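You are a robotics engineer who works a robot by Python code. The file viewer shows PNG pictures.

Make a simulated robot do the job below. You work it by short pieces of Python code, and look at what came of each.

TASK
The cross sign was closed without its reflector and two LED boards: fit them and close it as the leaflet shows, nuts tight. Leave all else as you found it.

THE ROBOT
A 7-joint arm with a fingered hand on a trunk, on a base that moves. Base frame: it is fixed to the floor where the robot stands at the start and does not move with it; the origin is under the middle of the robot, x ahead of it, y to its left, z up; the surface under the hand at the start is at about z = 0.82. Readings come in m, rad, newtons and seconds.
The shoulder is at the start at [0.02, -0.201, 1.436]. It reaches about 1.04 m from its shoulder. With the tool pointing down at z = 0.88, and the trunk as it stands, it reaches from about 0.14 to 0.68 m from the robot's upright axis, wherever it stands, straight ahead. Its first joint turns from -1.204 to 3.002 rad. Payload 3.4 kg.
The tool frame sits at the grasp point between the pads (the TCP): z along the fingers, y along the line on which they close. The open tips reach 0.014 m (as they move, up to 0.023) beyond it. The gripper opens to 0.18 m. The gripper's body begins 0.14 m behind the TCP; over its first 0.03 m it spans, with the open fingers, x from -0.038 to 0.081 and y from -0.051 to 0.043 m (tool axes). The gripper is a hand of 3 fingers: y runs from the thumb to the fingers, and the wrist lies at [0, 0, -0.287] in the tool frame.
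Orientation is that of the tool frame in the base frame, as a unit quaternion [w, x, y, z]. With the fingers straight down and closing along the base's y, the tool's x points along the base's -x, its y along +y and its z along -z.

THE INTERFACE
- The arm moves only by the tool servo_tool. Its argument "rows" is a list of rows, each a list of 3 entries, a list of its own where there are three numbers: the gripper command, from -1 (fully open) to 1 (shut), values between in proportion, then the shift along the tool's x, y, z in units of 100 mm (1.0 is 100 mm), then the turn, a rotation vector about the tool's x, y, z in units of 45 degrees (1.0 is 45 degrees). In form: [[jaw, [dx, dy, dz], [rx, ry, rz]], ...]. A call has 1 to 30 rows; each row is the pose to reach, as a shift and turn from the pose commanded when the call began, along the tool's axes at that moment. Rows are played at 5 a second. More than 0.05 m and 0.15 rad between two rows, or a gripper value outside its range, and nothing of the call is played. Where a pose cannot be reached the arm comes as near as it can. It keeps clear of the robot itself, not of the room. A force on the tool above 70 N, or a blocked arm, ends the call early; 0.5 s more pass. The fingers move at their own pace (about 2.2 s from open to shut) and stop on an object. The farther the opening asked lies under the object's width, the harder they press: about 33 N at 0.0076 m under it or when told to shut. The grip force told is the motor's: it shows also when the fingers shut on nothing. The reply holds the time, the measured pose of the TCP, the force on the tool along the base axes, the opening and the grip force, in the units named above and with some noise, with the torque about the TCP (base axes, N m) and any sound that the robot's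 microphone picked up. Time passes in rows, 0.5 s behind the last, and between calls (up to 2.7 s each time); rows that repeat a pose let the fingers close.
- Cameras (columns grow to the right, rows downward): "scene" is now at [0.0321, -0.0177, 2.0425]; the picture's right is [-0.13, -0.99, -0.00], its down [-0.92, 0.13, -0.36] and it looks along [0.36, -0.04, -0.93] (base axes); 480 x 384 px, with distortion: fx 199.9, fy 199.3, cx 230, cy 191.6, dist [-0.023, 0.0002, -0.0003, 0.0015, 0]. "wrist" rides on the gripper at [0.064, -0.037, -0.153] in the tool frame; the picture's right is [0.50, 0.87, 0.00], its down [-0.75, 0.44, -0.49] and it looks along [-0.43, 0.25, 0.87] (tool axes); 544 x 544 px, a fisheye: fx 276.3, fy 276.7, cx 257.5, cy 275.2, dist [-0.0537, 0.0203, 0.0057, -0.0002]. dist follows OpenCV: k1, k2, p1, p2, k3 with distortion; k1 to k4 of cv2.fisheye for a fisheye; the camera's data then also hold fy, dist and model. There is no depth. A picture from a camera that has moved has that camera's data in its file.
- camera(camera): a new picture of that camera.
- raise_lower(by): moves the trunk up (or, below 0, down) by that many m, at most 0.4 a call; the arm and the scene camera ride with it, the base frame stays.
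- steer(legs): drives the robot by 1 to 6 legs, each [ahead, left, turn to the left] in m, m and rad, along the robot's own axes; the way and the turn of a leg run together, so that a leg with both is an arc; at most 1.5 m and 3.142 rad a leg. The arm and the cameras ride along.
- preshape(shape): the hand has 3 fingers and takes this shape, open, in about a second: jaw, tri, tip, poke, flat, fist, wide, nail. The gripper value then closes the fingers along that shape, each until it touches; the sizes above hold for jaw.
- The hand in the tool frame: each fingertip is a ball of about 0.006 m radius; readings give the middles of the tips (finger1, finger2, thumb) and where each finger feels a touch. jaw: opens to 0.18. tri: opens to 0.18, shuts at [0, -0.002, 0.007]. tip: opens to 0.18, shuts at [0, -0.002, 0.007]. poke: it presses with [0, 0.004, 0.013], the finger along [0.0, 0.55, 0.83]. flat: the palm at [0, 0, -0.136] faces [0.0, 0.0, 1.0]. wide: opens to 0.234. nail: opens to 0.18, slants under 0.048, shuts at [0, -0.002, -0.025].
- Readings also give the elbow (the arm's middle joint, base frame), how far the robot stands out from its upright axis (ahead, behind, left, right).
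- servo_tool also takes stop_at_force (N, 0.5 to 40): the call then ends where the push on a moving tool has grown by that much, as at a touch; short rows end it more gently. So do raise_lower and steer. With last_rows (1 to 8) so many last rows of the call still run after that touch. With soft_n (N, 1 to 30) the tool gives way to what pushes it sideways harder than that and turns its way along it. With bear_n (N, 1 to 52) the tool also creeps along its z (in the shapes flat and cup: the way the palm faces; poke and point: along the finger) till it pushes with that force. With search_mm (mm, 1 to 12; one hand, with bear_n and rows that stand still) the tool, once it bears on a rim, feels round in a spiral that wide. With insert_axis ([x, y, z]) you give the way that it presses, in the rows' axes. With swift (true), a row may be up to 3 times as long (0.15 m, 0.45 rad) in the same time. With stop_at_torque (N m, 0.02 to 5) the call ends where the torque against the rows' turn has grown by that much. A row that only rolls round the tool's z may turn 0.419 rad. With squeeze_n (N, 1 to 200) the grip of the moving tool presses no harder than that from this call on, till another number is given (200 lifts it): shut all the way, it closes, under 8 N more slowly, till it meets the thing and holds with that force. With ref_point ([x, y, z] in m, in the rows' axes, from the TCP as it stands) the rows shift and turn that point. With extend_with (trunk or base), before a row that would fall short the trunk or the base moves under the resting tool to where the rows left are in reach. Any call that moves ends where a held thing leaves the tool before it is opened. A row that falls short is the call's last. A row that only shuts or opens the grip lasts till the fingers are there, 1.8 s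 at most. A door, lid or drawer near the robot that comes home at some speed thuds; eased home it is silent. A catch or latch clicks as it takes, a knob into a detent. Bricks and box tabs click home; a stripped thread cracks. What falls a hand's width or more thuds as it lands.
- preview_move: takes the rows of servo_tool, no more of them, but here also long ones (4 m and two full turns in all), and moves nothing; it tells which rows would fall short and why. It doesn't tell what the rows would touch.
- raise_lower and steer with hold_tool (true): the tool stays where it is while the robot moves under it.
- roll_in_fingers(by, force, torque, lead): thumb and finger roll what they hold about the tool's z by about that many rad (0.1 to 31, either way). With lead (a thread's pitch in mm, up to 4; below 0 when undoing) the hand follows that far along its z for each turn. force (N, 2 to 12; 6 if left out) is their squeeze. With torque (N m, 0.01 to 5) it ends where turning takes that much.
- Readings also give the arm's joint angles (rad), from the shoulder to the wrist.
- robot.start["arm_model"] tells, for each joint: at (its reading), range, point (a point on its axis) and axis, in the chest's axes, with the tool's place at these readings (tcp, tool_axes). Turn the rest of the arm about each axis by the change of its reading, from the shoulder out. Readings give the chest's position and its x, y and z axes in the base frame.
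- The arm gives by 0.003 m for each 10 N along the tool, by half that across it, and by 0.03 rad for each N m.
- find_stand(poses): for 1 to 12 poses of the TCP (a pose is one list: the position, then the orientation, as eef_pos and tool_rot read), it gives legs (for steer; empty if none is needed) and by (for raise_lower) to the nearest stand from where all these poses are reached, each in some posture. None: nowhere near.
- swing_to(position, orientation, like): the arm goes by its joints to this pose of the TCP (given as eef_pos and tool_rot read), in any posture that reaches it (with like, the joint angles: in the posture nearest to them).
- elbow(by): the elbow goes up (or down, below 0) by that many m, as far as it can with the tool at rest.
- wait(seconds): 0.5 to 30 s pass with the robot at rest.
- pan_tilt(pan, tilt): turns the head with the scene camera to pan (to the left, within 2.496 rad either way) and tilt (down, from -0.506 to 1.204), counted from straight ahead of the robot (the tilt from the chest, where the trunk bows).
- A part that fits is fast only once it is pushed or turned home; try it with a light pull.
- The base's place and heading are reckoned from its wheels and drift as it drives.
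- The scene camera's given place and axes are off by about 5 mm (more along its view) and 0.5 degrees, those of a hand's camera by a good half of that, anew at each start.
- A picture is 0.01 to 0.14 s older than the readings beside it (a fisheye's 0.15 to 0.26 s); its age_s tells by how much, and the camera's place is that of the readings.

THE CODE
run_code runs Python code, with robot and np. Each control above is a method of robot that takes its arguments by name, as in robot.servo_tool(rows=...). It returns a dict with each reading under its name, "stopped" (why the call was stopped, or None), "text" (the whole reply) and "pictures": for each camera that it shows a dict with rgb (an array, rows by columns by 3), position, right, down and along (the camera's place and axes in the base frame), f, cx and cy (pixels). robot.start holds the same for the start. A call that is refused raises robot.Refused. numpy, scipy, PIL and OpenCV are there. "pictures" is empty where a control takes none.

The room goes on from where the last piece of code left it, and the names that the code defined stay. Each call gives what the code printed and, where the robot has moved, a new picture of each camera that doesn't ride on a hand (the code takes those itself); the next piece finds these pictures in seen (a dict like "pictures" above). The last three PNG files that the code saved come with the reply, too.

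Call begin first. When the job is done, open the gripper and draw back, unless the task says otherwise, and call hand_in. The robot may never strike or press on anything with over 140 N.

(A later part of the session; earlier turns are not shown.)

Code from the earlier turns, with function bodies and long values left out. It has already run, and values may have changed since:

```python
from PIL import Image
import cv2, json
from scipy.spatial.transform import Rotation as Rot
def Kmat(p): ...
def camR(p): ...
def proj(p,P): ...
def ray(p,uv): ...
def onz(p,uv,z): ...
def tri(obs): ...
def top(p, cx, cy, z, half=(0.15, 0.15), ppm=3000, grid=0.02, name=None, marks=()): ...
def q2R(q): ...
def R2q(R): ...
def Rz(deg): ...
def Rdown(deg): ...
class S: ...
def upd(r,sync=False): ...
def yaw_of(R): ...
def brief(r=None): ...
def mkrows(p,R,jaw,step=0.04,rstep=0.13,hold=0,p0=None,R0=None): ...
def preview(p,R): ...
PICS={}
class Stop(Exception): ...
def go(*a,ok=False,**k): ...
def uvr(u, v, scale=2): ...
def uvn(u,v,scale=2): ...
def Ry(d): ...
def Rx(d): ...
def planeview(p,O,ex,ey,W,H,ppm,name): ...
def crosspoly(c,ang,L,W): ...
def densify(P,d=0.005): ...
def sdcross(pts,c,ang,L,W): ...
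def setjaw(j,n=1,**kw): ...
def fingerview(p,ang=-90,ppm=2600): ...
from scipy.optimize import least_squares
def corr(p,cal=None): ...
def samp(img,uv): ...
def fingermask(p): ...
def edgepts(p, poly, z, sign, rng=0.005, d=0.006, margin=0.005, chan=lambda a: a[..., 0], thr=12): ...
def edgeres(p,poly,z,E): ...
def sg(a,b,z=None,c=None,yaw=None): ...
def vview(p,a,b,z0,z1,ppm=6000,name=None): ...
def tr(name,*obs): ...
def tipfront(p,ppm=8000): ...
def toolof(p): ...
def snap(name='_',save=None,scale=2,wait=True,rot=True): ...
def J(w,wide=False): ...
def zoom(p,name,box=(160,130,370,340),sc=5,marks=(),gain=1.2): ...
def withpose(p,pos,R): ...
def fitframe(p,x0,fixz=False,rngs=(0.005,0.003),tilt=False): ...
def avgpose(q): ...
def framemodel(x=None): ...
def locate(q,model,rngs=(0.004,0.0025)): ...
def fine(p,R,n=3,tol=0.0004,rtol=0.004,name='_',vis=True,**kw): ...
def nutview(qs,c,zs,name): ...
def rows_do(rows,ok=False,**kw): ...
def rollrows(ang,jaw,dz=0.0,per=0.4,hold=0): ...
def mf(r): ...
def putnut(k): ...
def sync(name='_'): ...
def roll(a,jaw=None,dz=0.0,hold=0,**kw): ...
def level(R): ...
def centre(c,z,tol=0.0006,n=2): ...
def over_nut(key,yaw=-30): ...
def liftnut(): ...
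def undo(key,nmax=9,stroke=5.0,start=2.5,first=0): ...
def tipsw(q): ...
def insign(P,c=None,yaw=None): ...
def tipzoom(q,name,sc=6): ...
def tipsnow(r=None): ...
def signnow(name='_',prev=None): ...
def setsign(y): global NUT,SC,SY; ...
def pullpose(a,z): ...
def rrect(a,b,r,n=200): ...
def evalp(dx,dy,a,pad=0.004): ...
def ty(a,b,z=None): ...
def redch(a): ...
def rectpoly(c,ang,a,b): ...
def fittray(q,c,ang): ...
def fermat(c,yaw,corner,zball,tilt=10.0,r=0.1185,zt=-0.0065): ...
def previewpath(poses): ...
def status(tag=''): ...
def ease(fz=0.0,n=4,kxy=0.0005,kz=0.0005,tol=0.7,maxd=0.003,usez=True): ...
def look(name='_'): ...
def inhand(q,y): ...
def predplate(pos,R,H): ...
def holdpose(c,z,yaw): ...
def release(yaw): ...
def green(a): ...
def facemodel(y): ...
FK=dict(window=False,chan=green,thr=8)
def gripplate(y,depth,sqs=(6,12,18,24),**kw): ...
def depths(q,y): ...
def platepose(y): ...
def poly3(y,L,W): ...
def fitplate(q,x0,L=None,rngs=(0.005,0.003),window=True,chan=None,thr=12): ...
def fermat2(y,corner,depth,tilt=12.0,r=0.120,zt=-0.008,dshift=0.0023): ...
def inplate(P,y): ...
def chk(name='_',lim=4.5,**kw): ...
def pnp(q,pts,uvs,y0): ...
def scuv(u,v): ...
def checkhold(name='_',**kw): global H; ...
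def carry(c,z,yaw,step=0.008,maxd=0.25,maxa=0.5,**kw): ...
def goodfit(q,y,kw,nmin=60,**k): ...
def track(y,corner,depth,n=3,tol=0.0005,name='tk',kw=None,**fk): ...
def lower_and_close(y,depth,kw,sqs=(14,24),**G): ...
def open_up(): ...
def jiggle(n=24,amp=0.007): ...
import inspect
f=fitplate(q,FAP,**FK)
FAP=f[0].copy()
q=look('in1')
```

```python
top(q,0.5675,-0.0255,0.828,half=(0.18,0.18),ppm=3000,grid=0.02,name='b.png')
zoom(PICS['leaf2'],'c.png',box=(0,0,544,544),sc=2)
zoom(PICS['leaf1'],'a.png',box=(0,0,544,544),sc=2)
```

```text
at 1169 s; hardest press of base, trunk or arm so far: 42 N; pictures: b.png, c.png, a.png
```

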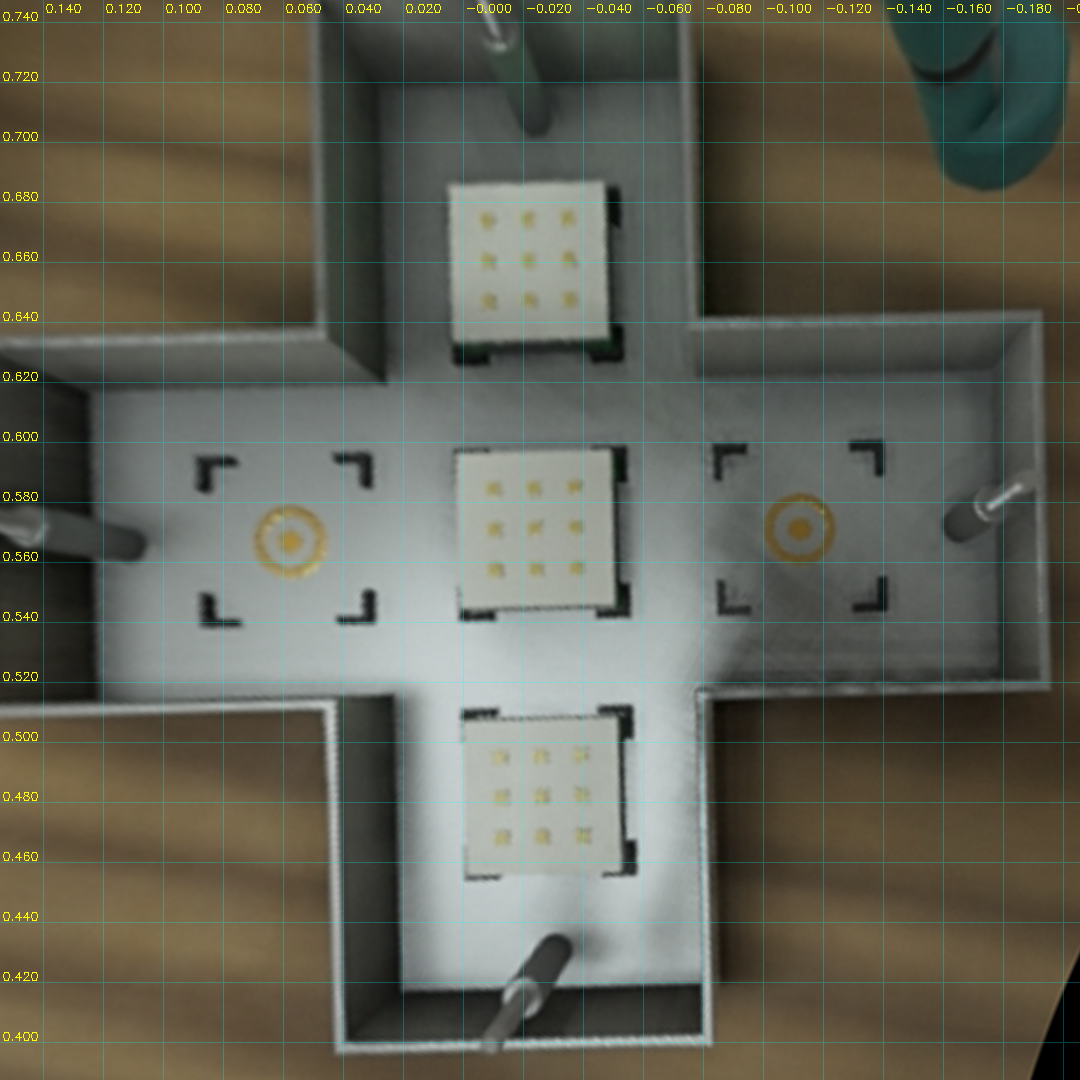

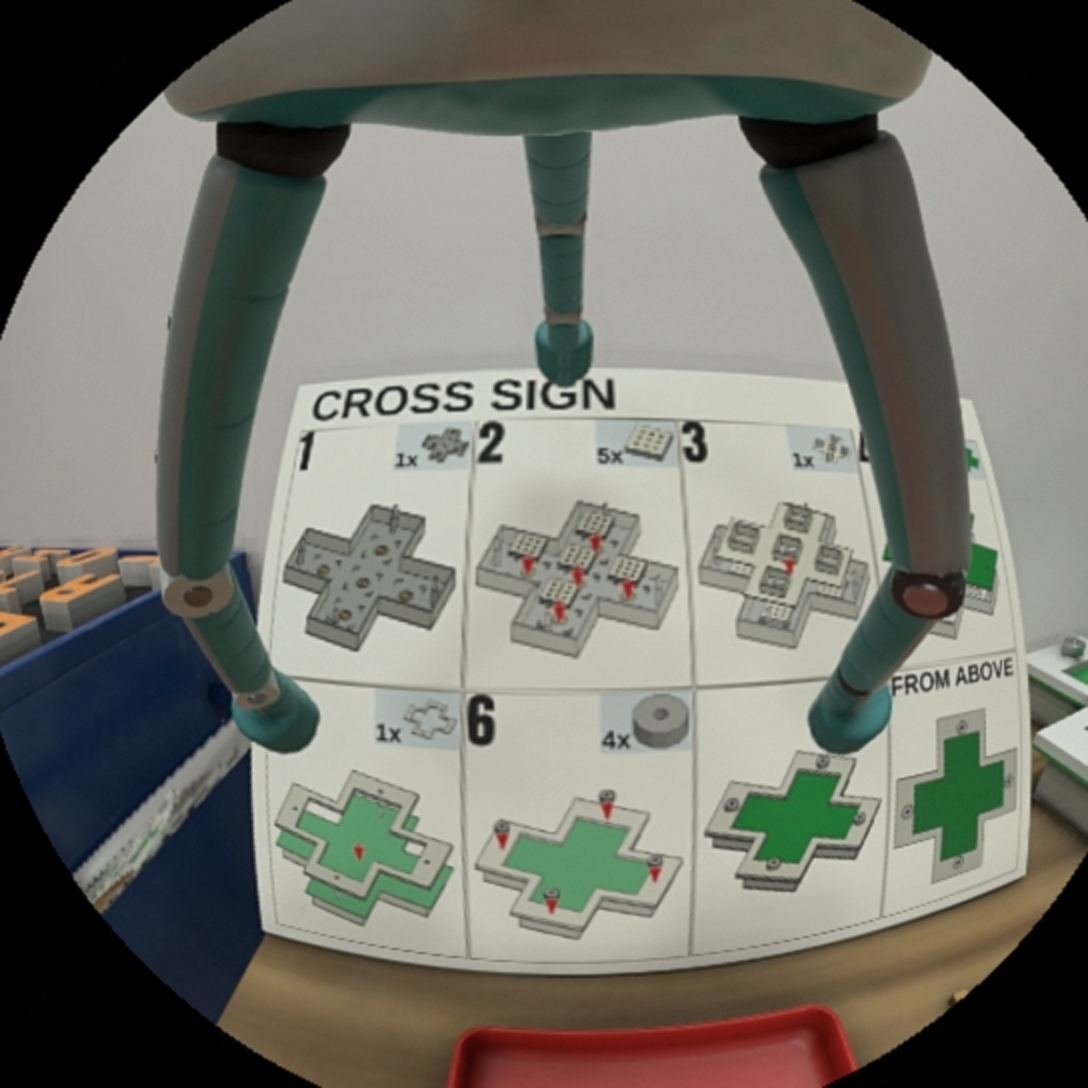

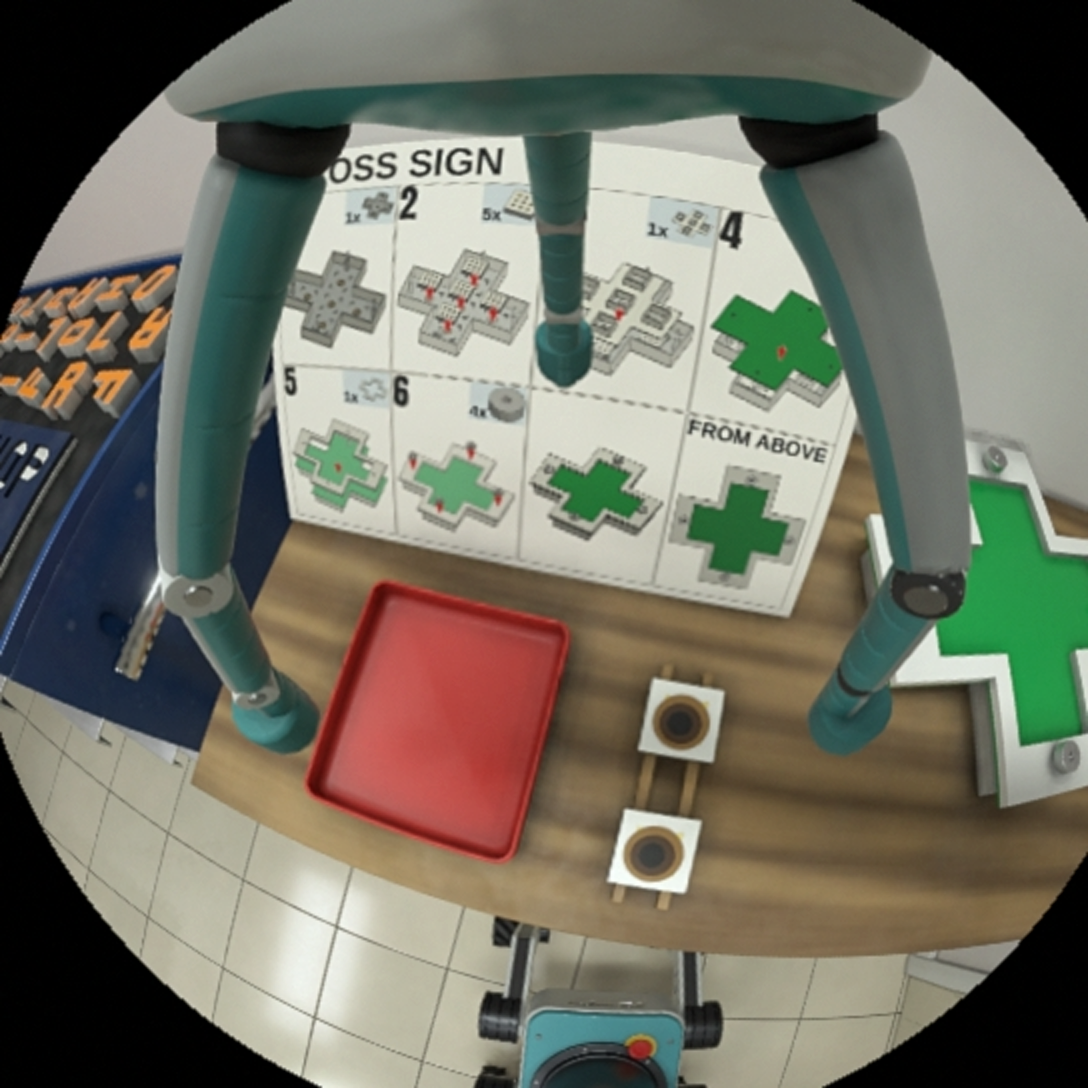

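```python
for k in ['h_tip_-1','h_tip_-0.5','h_tip_0','h_tip_0.4','h_tip_0.7','h_nail_0','h_nail_0.4','h_nail_0.6','h_nail_0.75']:
    p=PICS[k]; print(k,{a:p[a] for a in p if a in('tips','width','fingertips')})
print(list(PICS['h_tip_0'].keys()))
def fingerplane(p,name,ang=-90,ppm=4000,marks=()):
    # rectify on the radial plane of a finger (tool frame): horizontal = r, vertical = z
    d=np.array([np.cos(np.radians(ang)),np.sin(np.radians(ang)),0])
    rs=np.arange(-0.01,0.13,1/ppm); zs=np.arange(-0.15,0.04,1/ppm)
    Rr,Z=np.meshgrid(rs,zs); X=Rr.ravel()[:,None]*d+Z.ravel()[:,None]*np.array([0,0,1.])
    uv=proj(p,p['eef']+X@p['R'].T).astype(np.float32)
    im=np.ascontiguousarray(cv2.remap(p['rgb'],uv[:,0].reshape(Z.shape),uv[:,1].reshape(Z.shape),cv2.INTER_CUBIC))
    for r in np.arange(0,0.13,0.01):
        u=int((r+0.01)*ppm); cv2.line(im,(u,0),(u,im.shape[0]),(255,255,0),1); cv2.putText(im,'%d'%round(r*1000),(u+2,12),0,0.4,(255,0,0),1)
    for z in np.arange(-0.14,0.04,0.01):
        v=int((z+0.15)*ppm); cv2.line(im,(0,v),(im.shape[1],v),(255,255,0),1); cv2.putText(im,'%d'%round(z*1000),(2,v-2),0,0.4,(255,0,0),1)
    return im
Image.fromarray(np.hstack([fingerplane(PICS[k],None) for k in ['h_tip_0','h_tip_0.4','h_tip_0.7']])).save('a.png')
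Image.fromarray(np.hstack([fingerplane(PICS[k],None) for k in ['h_nail_0','h_nail_0.4','h_nail_0.6']])).save('b.png')
```

```text
h_tip_-1 {'tips': array([[ 0.0834,  0.0481,  0.0073],
       [-0.0829,  0.0479,  0.0066],
       [ 0.0009, -0.0959,  0.0068]])}
h_tip_-0.5 {'tips': array([[ 0.0646,  0.0364,  0.0084],
       [-0.0638,  0.0372,  0.0072],
       [-0.0008, -0.0735,  0.0073]])}
h_tip_0 {'tips': array([[ 0.0443,  0.0244,  0.0062],
       [-0.0443,  0.0249,  0.007 ],
       [ 0.0003, -0.05  ,  0.0076]])}
h_tip_0.4 {'tips': array([[ 0.029 ,  0.0175,  0.0065],
       [-0.0282,  0.0169,  0.0074],
       [ 0.0005, -0.0336,  0.0063]])}
h_tip_0.7 {'tips': array([[ 0.0176,  0.0108,  0.0074],
       [-0.0162,  0.0098,  0.0065],
       [ 0.0006, -0.02  ,  0.0077]])}
h_nail_0 {'tips': array([[ 0.0437,  0.0262,  0.0071],
       [-0.0443,  0.0262,  0.0065],
       [ 0.0001, -0.051 ,  0.0064]])}
h_nail_0.4 {'tips': array([[ 0.029 ,  0.0183, -0.0173],
       [-0.0283,  0.0159, -0.0166],
       [ 0.0002, -0.0341, -0.0169]])}
h_nail_0.6 {'tips': array([[ 0.0206,  0.012 , -0.0247],
       [-0.0206,  0.0118, -0.0255],
       [-0.0002, -0.0245, -0.0254]])}
h_nail_0.75 {'tips': array([[ 0.0154,  0.0087, -0.0247],
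       [-0.0156,  0.0079, -0.0249],
       [ 0.0002, -0.0177, -0.0238]])}
['position', 'right', 'down', 'along', 'f', 'cx', 'cy', 'fy', 'dist', 'model', 'age_s', 'rgb', 'eef', 'R', 'tips', 'base', 'raw', 'eef_r', 'R_r']
at 1169 s; hardest press of base, trunk or arm so far: 42 N; pictures: a.png, b.png
```

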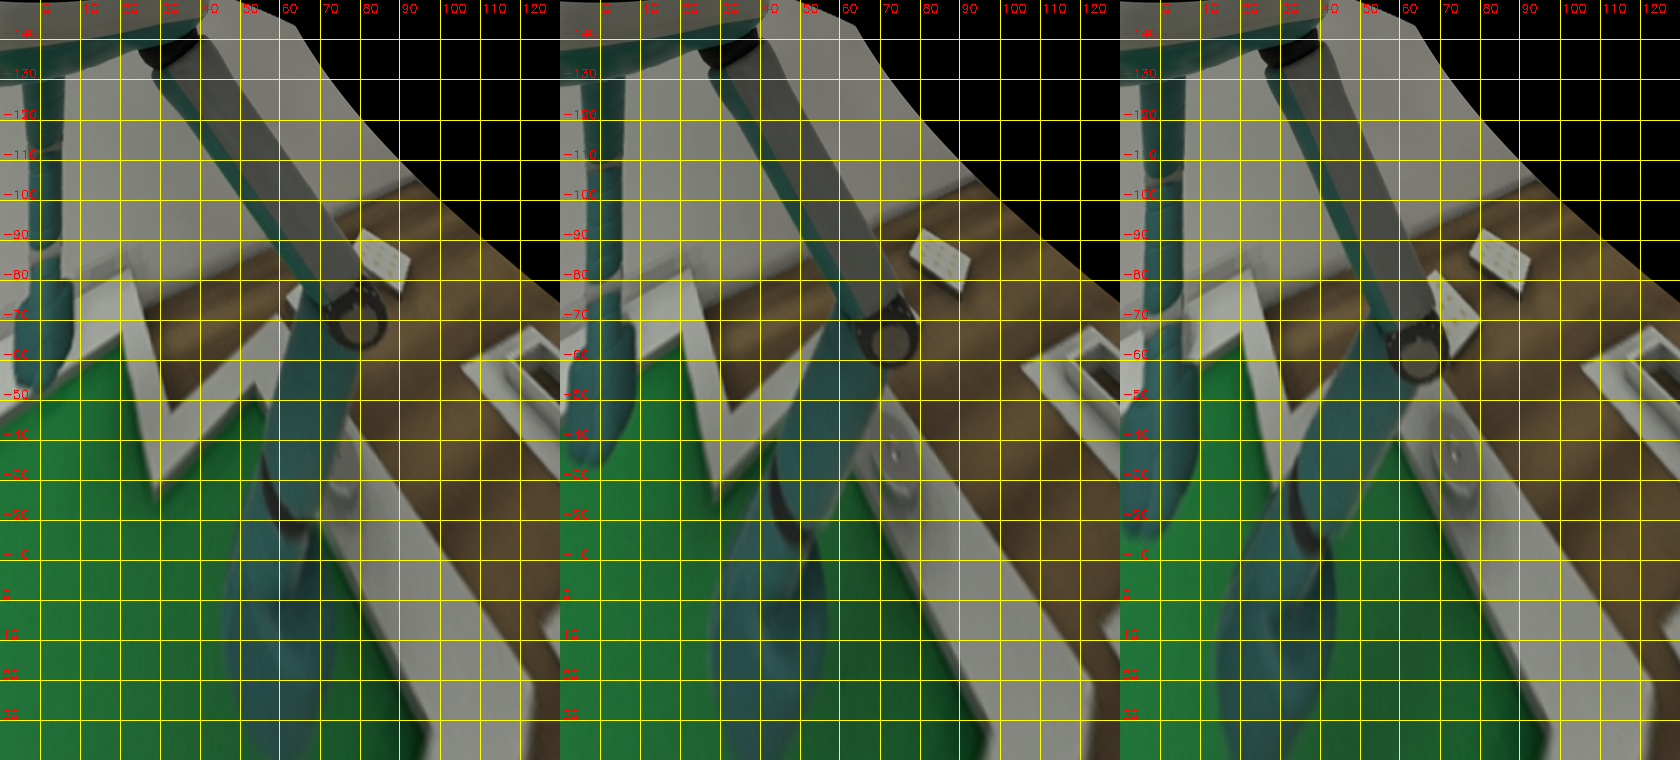

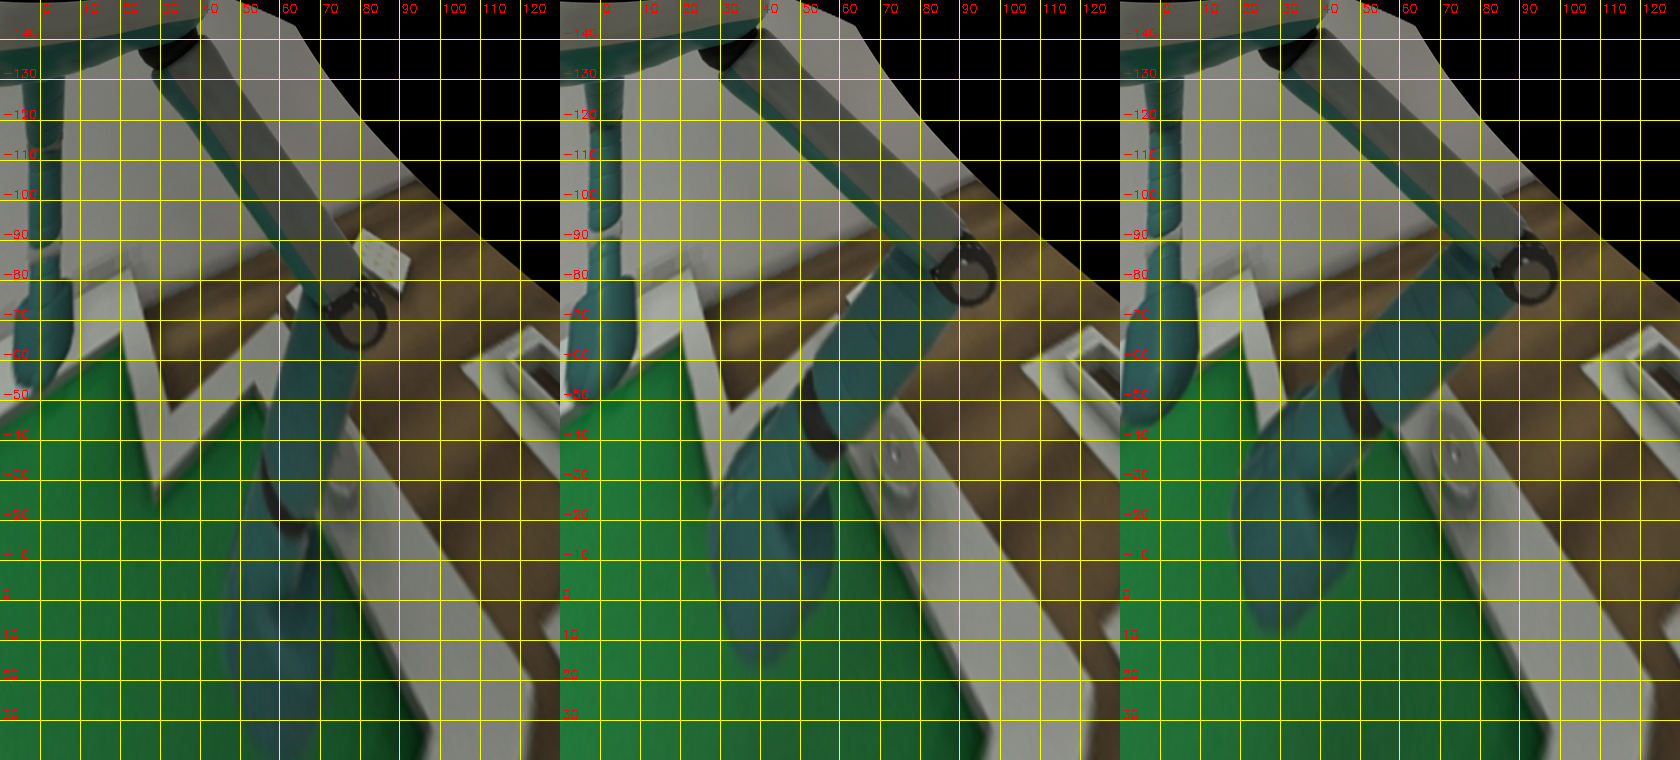

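```python
print(S.last['elbow'],S.last['joint angles'],S.last['trunk travel left (down, up)'])
r=robot.preshape(shape='tip'); S.jaw=-1; upd(r)
setjaw(J(0.07),6)
go(np.array([0.567,0.055,0.915]),Rdown(1.3),step=0.02,rstep=0.1,hold=2); q=look('in2'); print(S.last['elbow'])
go(np.array([0.62,-0.02,0.915]),Rdown(1.3),step=0.02,rstep=0.1,hold=2); q=look('in3')
go(np.array([0.57,-0.10,0.915]),Rdown(-70),step=0.02,rstep=0.1,hold=2); q=look('in4'); print(S.last['elbow'],S.last['joint angles'])
zoom(PICS['in2'],'a.png',box=(100,60,440,400),sc=3)
zoom(PICS['in4'],'b.png',box=(100,60,440,400),sc=3)
```

```text
[0.344, -0.3106, 1.303] [0.988, 1.061, -1.525, 2.217, 1.051, -1.382, -0.894] [-0.526, 0.017]
t=1175 pos [0.5674 0.0557 0.9143] yaw 1.5 z [ 0.004 -0.002 -1.   ] F [0.4, -0.4, -0.1] T [0.03, -0.03, -0.01] w 0.0705 gf 0.0 stop None snd 
[0.3907, -0.2574, 1.255]
t=1177 pos [ 0.6218 -0.0202  0.9175] yaw 1.5 z [ 0.004  0.    -1.   ] F [0.0, -0.5, -0.1] T [0.03, 0.01, -0.05] w 0.0705 gf 0.0 stop None snd 
t=1181 pos [ 0.5717 -0.099   0.9152] yaw -69.6 z [ 0.001  0.002 -1.   ] F [-0.3, -0.9, 0.0] T [0.0, 0.0, -0.02] w 0.0705 gf 0.0 stop None snd 
[0.2992, -0.3271, 1.2948] [0.796, 1.143, -1.304, 2.119, 1.065, -1.356, 0.634]
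at 1181 s; hardest press of base, trunk or arm so far: 42 N; pictures: scene, a.png, b.png
```

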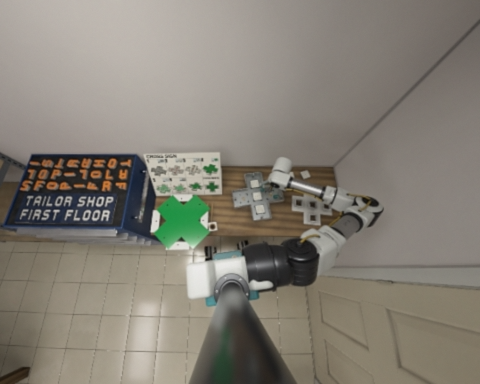

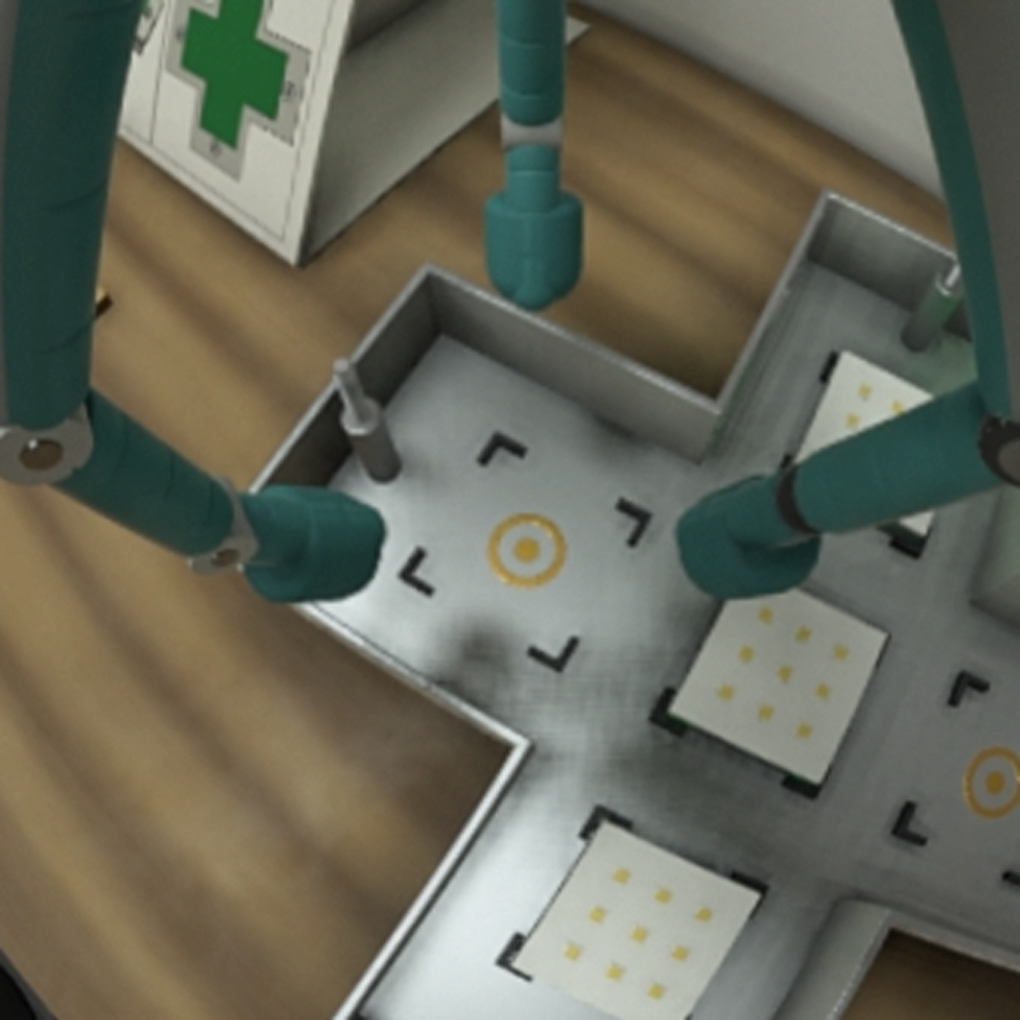

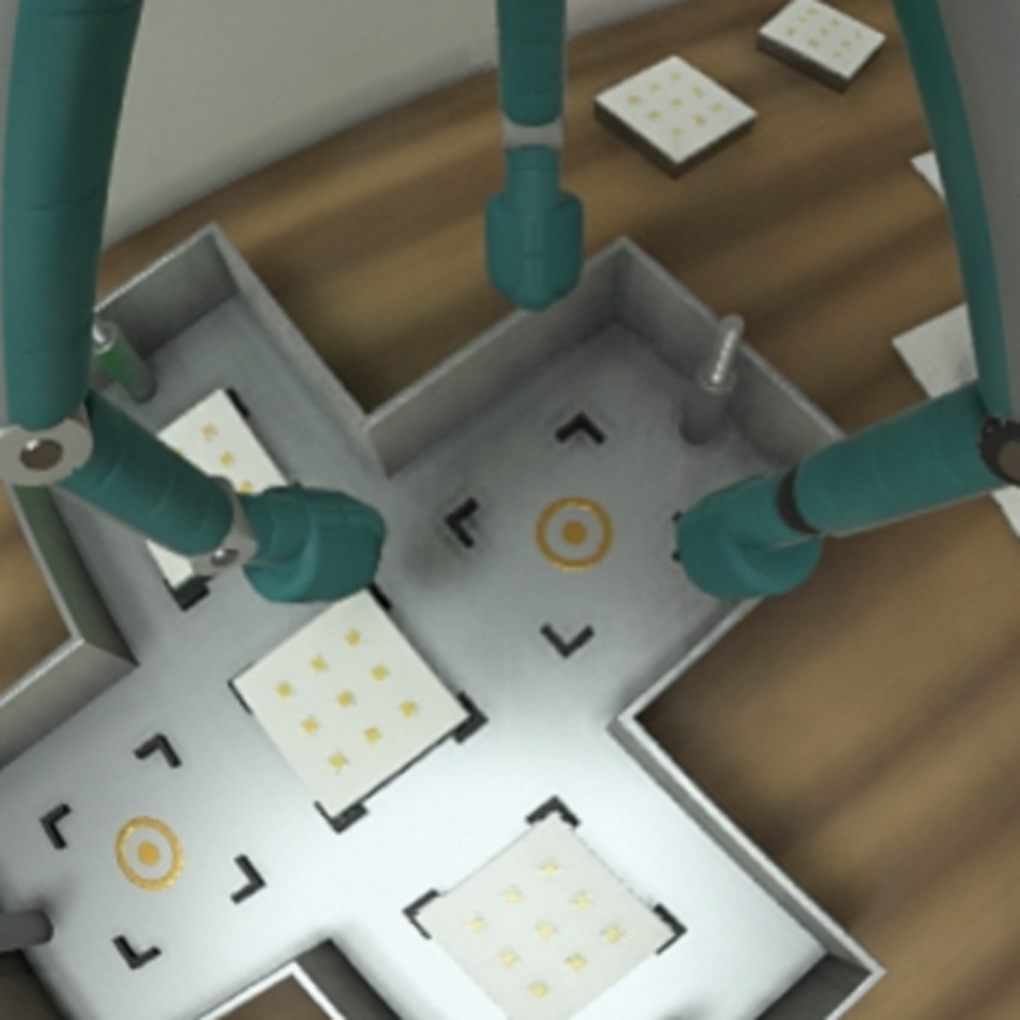

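```python
def yel(q):
    im=q['rgb'].astype(float); return (im[...,0]+im[...,1])/2-im[...,2]
def blob(q,X,rad=0.0045,rout=None,it=4,minc=8):
    # centroid of a yellow dot near the 3d point X, on its own z plane
    X=np.array(X,float); Y=yel(q).astype(np.float32); g=np.arange(-rad*1.3,rad*1.3+1e-9,0.0003); A,B=np.meshgrid(g,g); rr=np.hypot(A,B)
    for i in range(it):
        P=np.c_[X[0]+A.ravel(),X[1]+B.ravel(),np.full(A.size,X[2])]; uv=proj(q,P).astype(np.float32)
        v=cv2.remap(Y,uv[:,0].reshape(A.shape),uv[:,1].reshape(A.shape),cv2.INTER_LINEAR)
        bg=np.median(v[(rr>rad)&(rr<1.3*rad)]); pk=v[rr<rad].max()-bg
        if pk<minc: return None
        w=np.clip(v-bg-0.3*pk,0,None)*(rr<rad)
        X[:2]+=[(w*A).sum()/w.sum(),(w*B).sum()/w.sum()]
    if bg>22 or bg<-6: return None
    return proj(q,X)[0]
HC=np.array([0.569,-0.027]); HY=1.4
def hs(a,b,z): return np.r_[HC+Rz(HY)[:2,:2]@[a,b],z]
feat={}
for nm,b in (('L',0.085),('R',-0.085)): feat['ring'+nm]=(hs(0,b,0.826),0.016)
for nm,a in (('N',-0.085),('C',0),('F',0.085)):
    for i in (-1,0,1):
        for j in (-1,0,1): feat['%s%d%d'%(nm,i+1,j+1)]=(hs(a+0.013*i,0.013*j,0.835),0.005)
obs={}
for k in ('in1','in2','in3','in4'):
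    for f_,(X,rad) in feat.items():
        u=blob(PICS[k],X,rad)
        if u is not None and np.linalg.norm(u-proj(PICS[k],X)[0])<5: obs[(k,f_)]=u
for f_ in ['ringL','ringR','N11','C11','F11','C00','C22']:
    print(f_,[(k,np.round(onz(PICS[k],obs[(k,f_)],feat[f_][0][2]),4).ravel()[:2].tolist()) for k in ('in1','in2','in3','in4') if (k,f_) in obs])
```

```text
ringL [('in1', [0.5667, 0.0583]), ('in2', [0.5668, 0.0592]), ('in4', [0.5654, 0.059])]
ringR [('in1', [0.5716, -0.1123]), ('in2', [0.5717, -0.1114]), ('in3', [0.5698, -0.1123]), ('in4', [0.5701, -0.1118])]
N11 [('in1', [0.4828, -0.0278]), ('in2', [0.4837, -0.0289]), ('in3', [0.4812, -0.0286]), ('in4', [0.482, -0.0282])]
C11 [('in1', [0.57, -0.0256]), ('in2', [0.5706, -0.0269]), ('in3', [0.5685, -0.0266]), ('in4', [0.5691, -0.026])]
F11 [('in1', [0.657, -0.0234]), ('in3', [0.6559, -0.0246])]
C00 [('in1', [0.5572, -0.0391]), ('in2', [0.5578, -0.0403]), ('in3', [0.5556, -0.0401]), ('in4', [0.5562, -0.0394])]
C22 [('in1', [0.5828, -0.0121]), ('in2', [0.5835, -0.0135]), ('in3', [0.5814, -0.0131]), ('in4', [0.582, -0.0124])]
at 1181 s; hardest press of base, trunk or arm so far: 42 N; pictures: none, as the robot has not moved
```

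```python
ks=['in1','in2','in3','in4']
def modelpts(m):
    cx,cy,yaw,pitch,zr,zl,lp=m[:7]; out={}
    T=lambda a,b,z:np.r_[np.array([cx,cy])+Rz(yaw)[:2,:2]@[a,b],z]
    out['ringL']=T(0,pitch,zr); out['ringR']=T(0,-pitch,zr)
    for n,(nm,a) in enumerate((('N',-pitch),('C',0),('F',pitch))):
        da,db,dy=m[7+3*n:10+3*n]
        for i in (-1,0,1):
            for j in (-1,0,1):
                v=Rz(dy)[:2,:2]@[lp*i,lp*j]; out['%s%d%d'%(nm,i+1,j+1)]=T(a+da+v[0],db+v[1],zl)
    return out
def bres(x):
    m=x[:16]; M=modelpts(m); r=[]
    for n,k in enumerate(ks):
        d=x[16+6*n:22+6*n]; q0=PICS[k]; pp=withpose(q0,q0['eef']+d[:3],Rot.from_rotvec(d[3:]).as_matrix()@q0['R'])
        for (kk,f_),u in obs.items():
            if kk==k: r+=list((proj(pp,M[f_])[0]-u)/(0.1 if 'ring' in f_ else 0.2))
        r+=list(d[:3]/0.0008)+list(d[3:]/0.002)
    r+=list(np.array(m[7:16])/np.tile([0.0003,0.0003,0.5],3))
    return np.array(r)
x0=np.r_[0.569,-0.027,1.4,0.085,0.826,0.835,0.013,np.zeros(9),np.zeros(24)]
s=least_squares(bres,x0,x_scale=np.r_[1e-3,1e-3,0.3,1e-3,1e-3,1e-3,1e-4,np.tile([1e-3,1e-3,0.3],3),np.full(24,1e-3)],loss='soft_l1')
print(np.round(s.x[:16],4),np.round(s.x[16:].reshape(4,6)*1000,1),np.sqrt(np.mean(s.fun**2)))
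HM=s.x[:16].copy(); HP=modelpts(HM); HC=HM[:2].copy(); HY=HM[2]
QQ={k:withpose(PICS[k],PICS[k]['eef']+s.x[16+6*n:19+6*n],Rot.from_rotvec(s.x[19+6*n:22+6*n]).as_matrix()@PICS[k]['R']) for n,k in enumerate(ks)}
def rtop(q,c,yaw,z,half=0.04,ppm=8000,polys=(),gain=1.3):
    g=(np.arange(int(2*half*ppm))+.5)/ppm; A,B=np.meshgrid(half-g,half-g,indexing='ij'); Rm=Rz(yaw)[:2,:2]
    P=np.c_[A.ravel(),B.ravel()]@Rm.T+np.asarray(c)[:2]; uv=proj(q,np.c_[P,np.full(len(P),z)]).astype(np.float32)
    im=cv2.remap(q['rgb'],uv[:,0].reshape(A.shape),uv[:,1].reshape(A.shape),cv2.INTER_CUBIC); im=np.ascontiguousarray(np.clip(im*gain,0,255).astype(np.uint8))
    for h,col in polys:
        h=np.broadcast_to(h,2); cv2.rectangle(im,(int((half-h[1])*ppm),int((half-h[0])*ppm)),(int((half+h[1])*ppm),int((half+h[0])*ppm)),col,1)
    return im
PL=[(0.025,(255,0,0)),(0.028,(0,255,255))]
Image.fromarray(np.vstack([np.hstack([rtop(QQ[k],HP[n],HY,HM[4],polys=PL) for k in ('in1','in2','in4')]) for n in ('ringL','ringR')])).save('a.png')
Image.fromarray(np.vstack([np.hstack([rtop(QQ[k],HP[n],HY,HM[5]-0.0005,polys=PL) for k in ('in1','in2','in4')]) for n in ('C11','N11')])).save('b.png')
```

```text
[ 0.5687 -0.0265  1.5399  0.0857  0.8253  0.8389  0.013   0.0001  0.0002 -0.1383  0.0002 -0.0001 -0.1489  0.0003 -0.0003 -0.1872] [[-0.4 -0.1  0.   3.1  0.2 -0.7]
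 [-0.7 -0.4  0.6  1.7  0.9  0. ]
 [ 0.5  0.8 -0.6 -0.6 -0.1  1.1]
 [ 0.6 -0.1  0.  -0.6 -0.1 -1.2]] 0.764734652899419
at 1181 s; hardest press of base, trunk or arm so far: 42 N; pictures: a.png, b.png
```

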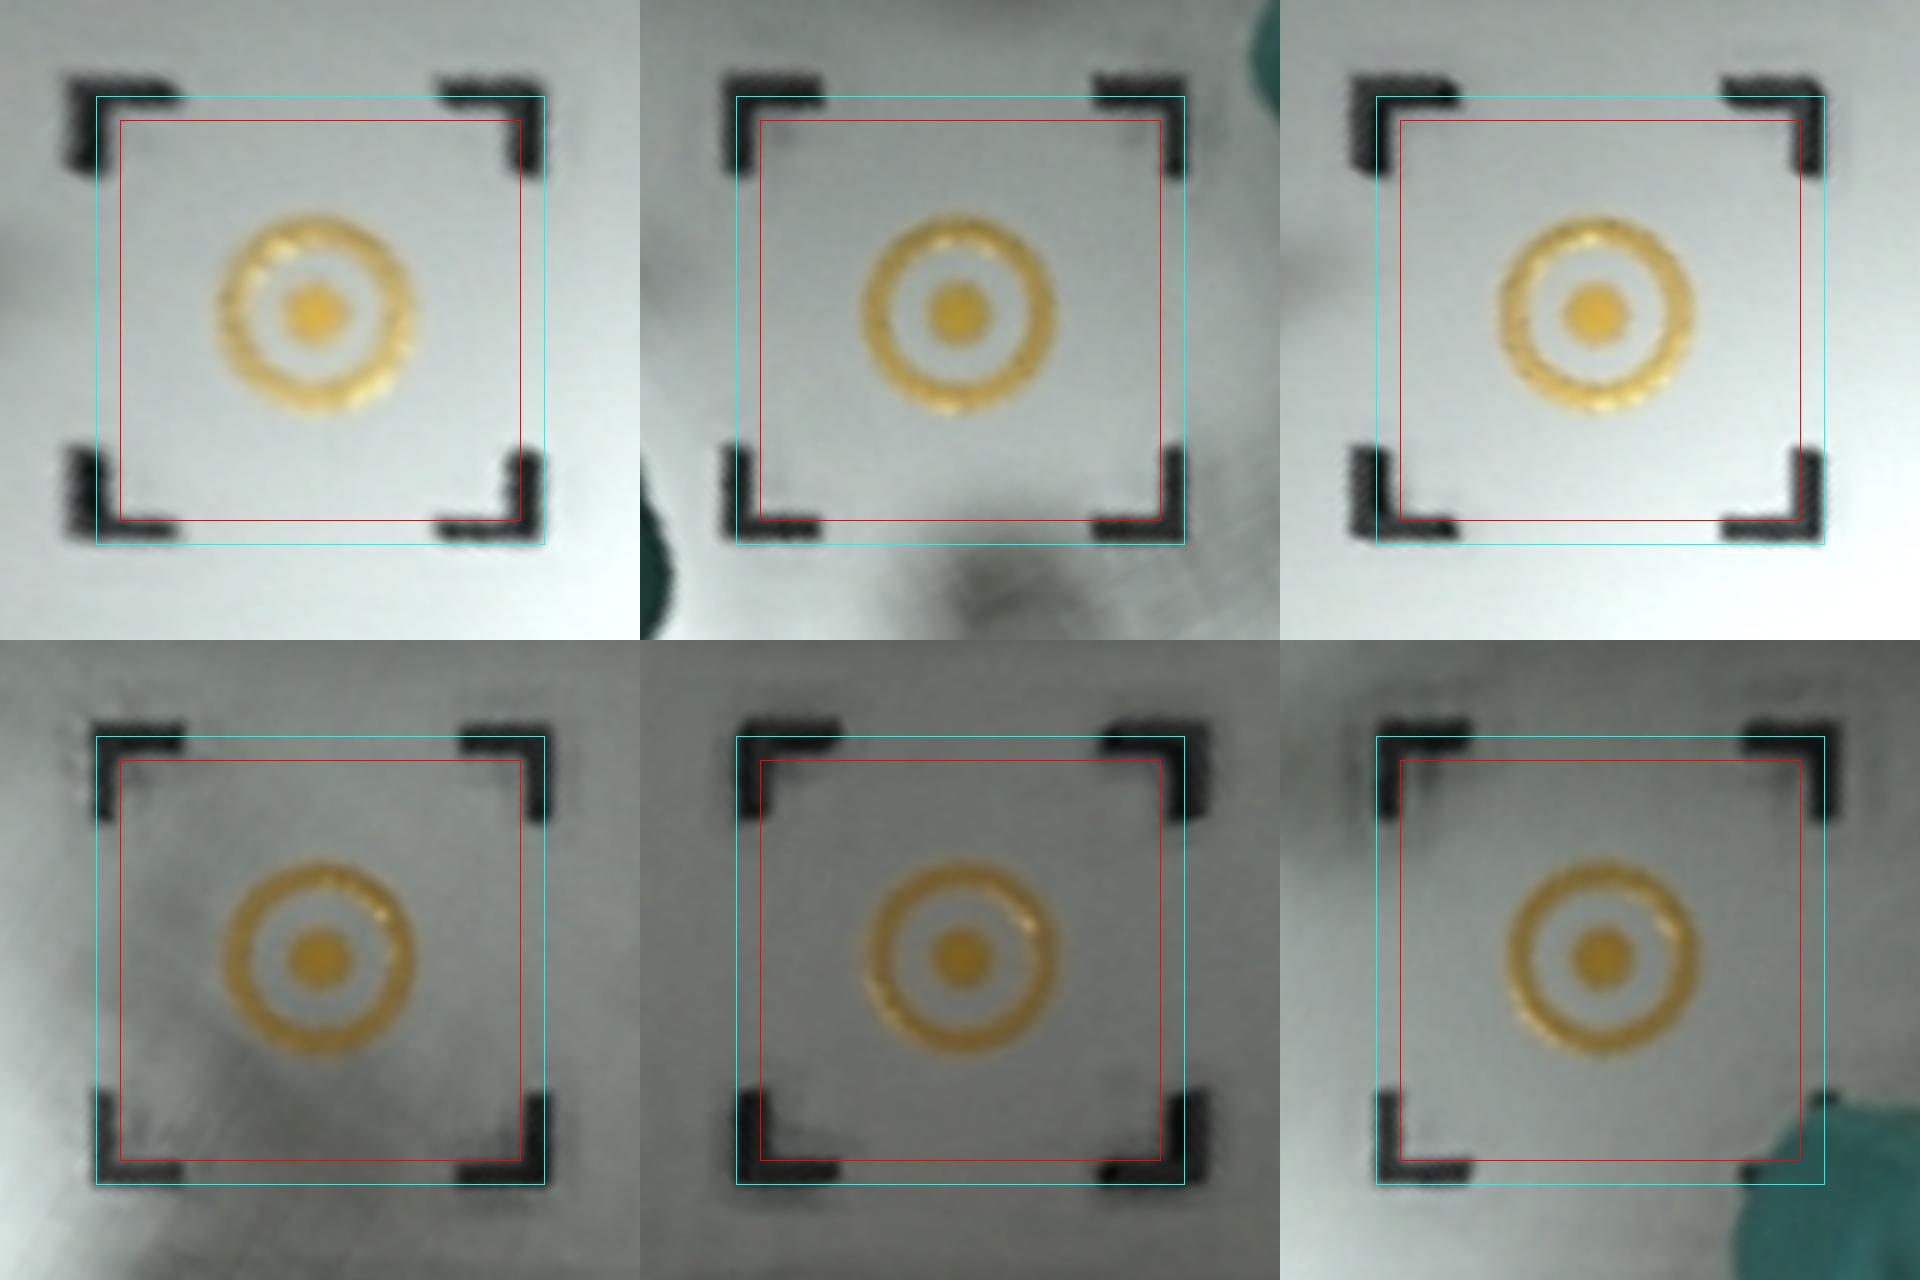

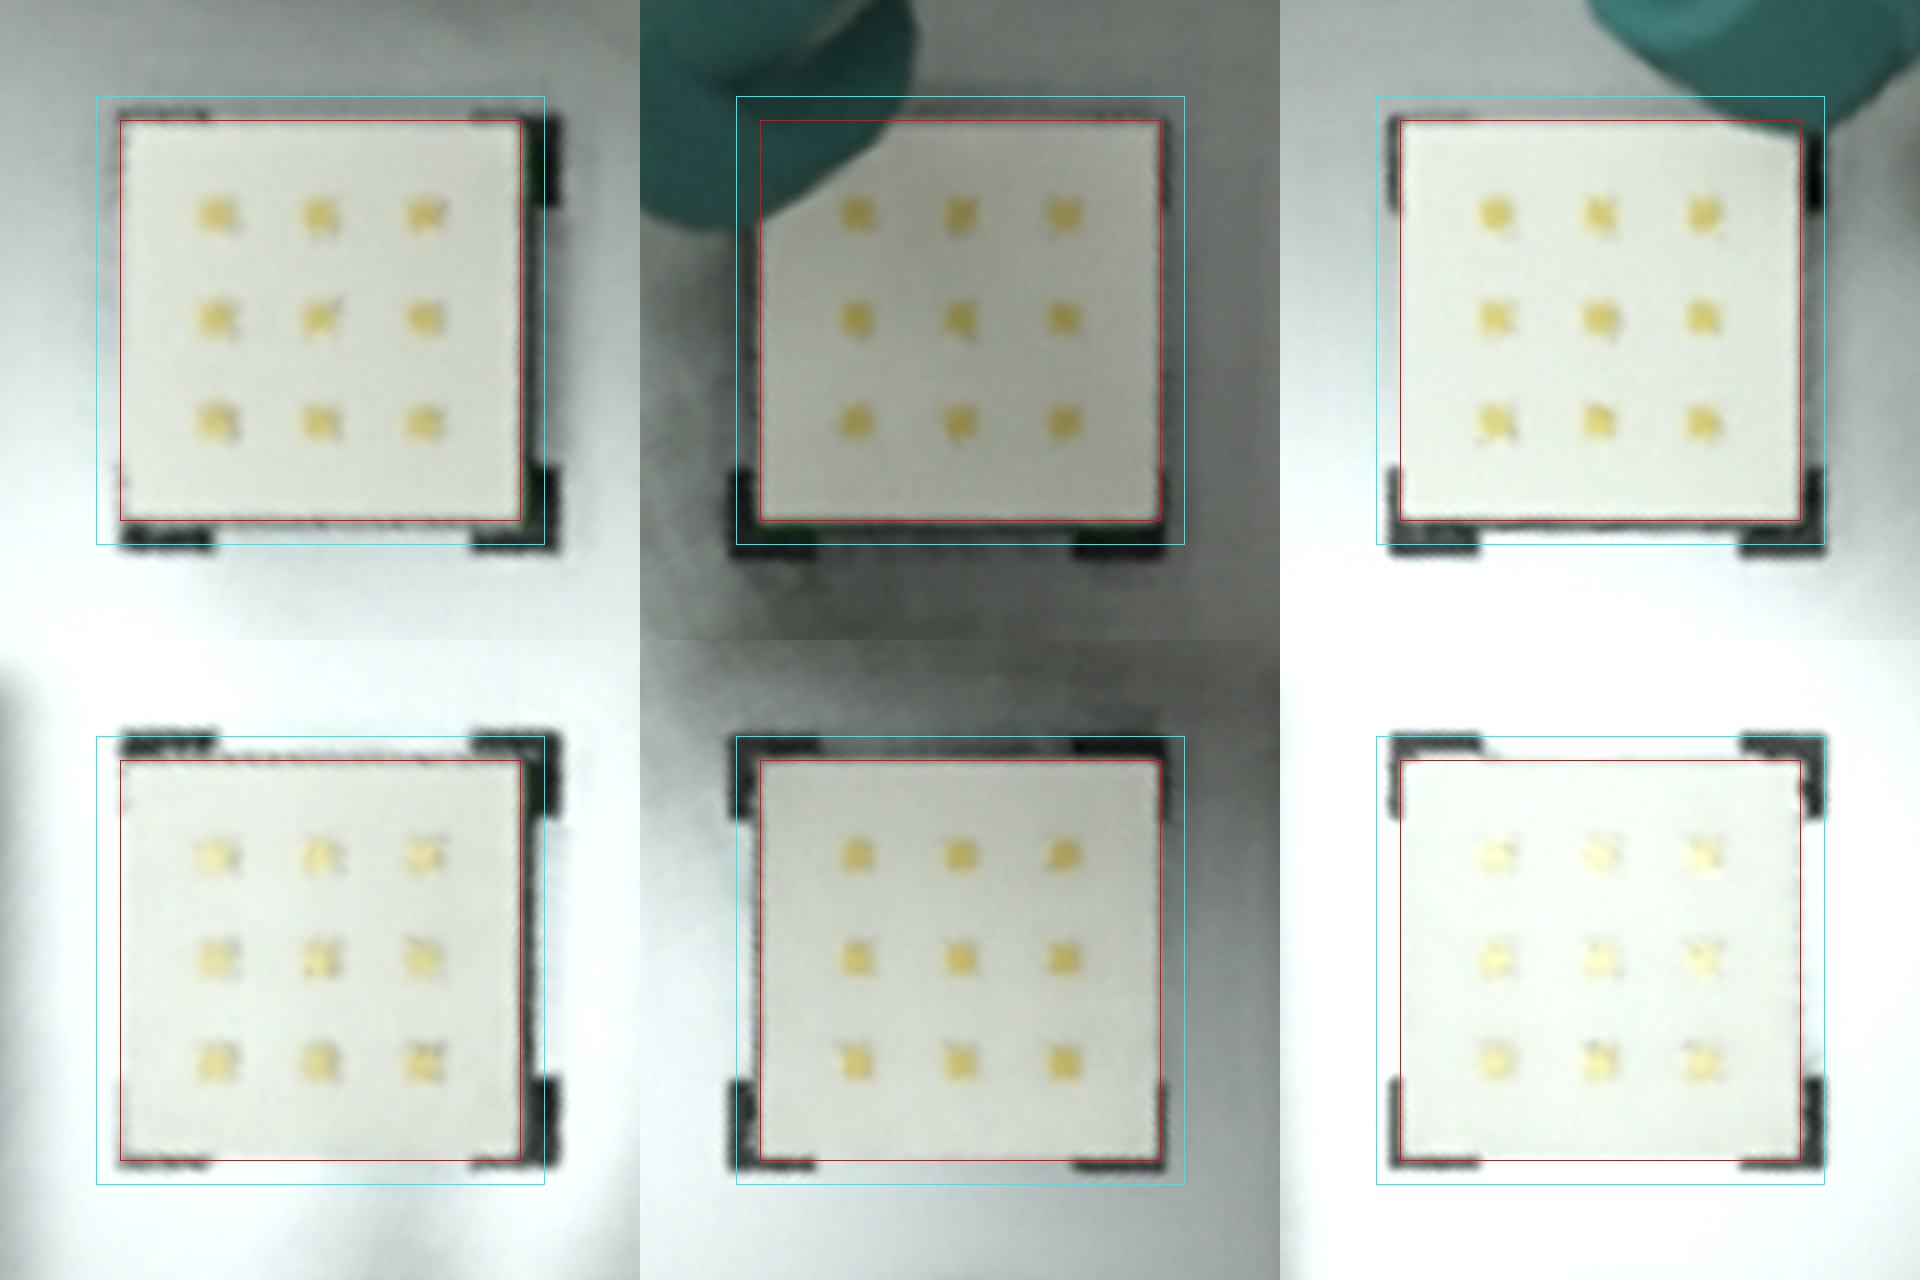

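```python
for k in ks:
    for n in ('ringL','ringR'):
        if (k,n) in obs:
            u=blob(PICS[k],np.r_[onz(PICS[k],obs[(k,n)],0.8255).ravel()[:2],0.8255],0.0058)
            if u is None: print('none',k,n)
            else: obs[(k,n)]=u
s=least_squares(bres,s.x,x_scale=np.r_[1e-3,1e-3,0.3,1e-3,1e-3,1e-3,1e-4,np.tile([1e-3,1e-3,0.3],3),np.full(24,1e-3)],loss='soft_l1')
print(np.round(s.x[:16],4),np.round(s.x[16:].reshape(4,6)*1000,1),np.sqrt(np.mean(s.fun**2)))
HM=s.x[:16].copy(); HP=modelpts(HM); HC=HM[:2].copy(); HY=HM[2]
previewpath([(np.array([0.66,-0.2,0.93]),Rdown(0)),(np.array([0.684,-0.27,0.90]),Rdown(0)),(np.array([0.684,-0.27,0.838]),Rdown(0))])
previewpath([(np.array([0.66,-0.2,0.93]),Rdown(-79)),(np.array([0.677,-0.373,0.90]),Rdown(-79)),(np.array([0.677,-0.373,0.838]),Rdown(-79))])
previewpath([(np.array([0.57,-0.11,0.92]),Rdown(-130)),(np.array([0.57,-0.11,0.92]),Rdown(-178.6)),(np.array([0.57,-0.11,0.84]),Rdown(-178.6))])
```

```text
[ 0.5689 -0.0266  1.3997  0.0858  0.8258  0.8387  0.013  -0.      0.     -0.0097 -0.     -0.     -0.01    0.0001 -0.0001 -0.0681] [[-0.3 -0.1  0.1  0.5  0.8 -0.5]
 [-0.8 -0.3  0.5  0.1  0.7  0.3]
 [ 0.5  0.6 -0.6  0.2 -0.9  0.5]
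 [ 0.6 -0.1 -0.1 -1.2  0.  -1.2]] 0.5145835730689053
every row is in reach
fingertips at the last pose, as now bent (base frame): [[0.649, -0.249, 0.832], [0.721, -0.249, 0.832], [0.686, -0.311, 0.832]]
every row is in reach
fingertips at the last pose, as now bent (base frame): [[0.692, -0.333, 0.833], [0.705, -0.404, 0.833], [0.639, -0.381, 0.832]]
every row is in reach
fingertips at the last pose, as now bent (base frame): [[0.607, -0.13, 0.834], [0.535, -0.131, 0.833], [0.57, -0.069, 0.833]]
at 1181 s; hardest press of base, trunk or arm so far: 42 N; pictures: scene
```

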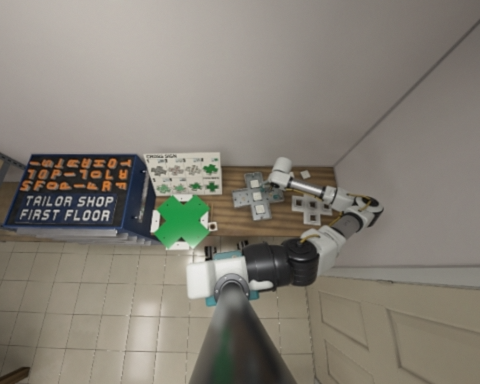

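```python
go(np.array([0.60,-0.18,0.93]),Rdown(-85),step=0.02,rstep=0.1,hold=0,quiet=True)
go(np.array([0.665,-0.275,0.90]),Rdown(-89),step=0.01,hold=2,stop_at_force=6); q=look('b1'); print(S.last['elbow'],S.last['joint angles'],S.last['trunk travel left (down, up)'])
zoom(q,'a.png',box=(0,0,544,544),sc=2)
top(q,0.68,-0.32,0.835,half=(0.10,0.12),ppm=4000,grid=0.02,name='b.png')
```

```text
t=1188 pos [ 0.6666 -0.2741  0.8999] yaw -88.7 z [ 0.004 -0.004 -1.   ] F [-0.5, 0.7, -0.3] T [0.01, 0.04, 0.04] w 0.0705 gf 0.1 stop None snd 
[0.3147, -0.3239, 1.303] [0.866, 1.122, -1.225, 1.58, 1.258, -1.278, 0.428] [-0.526, 0.017]
at 1189 s; hardest press of base, trunk or arm so far: 42 N; pictures: scene, a.png, b.png
```

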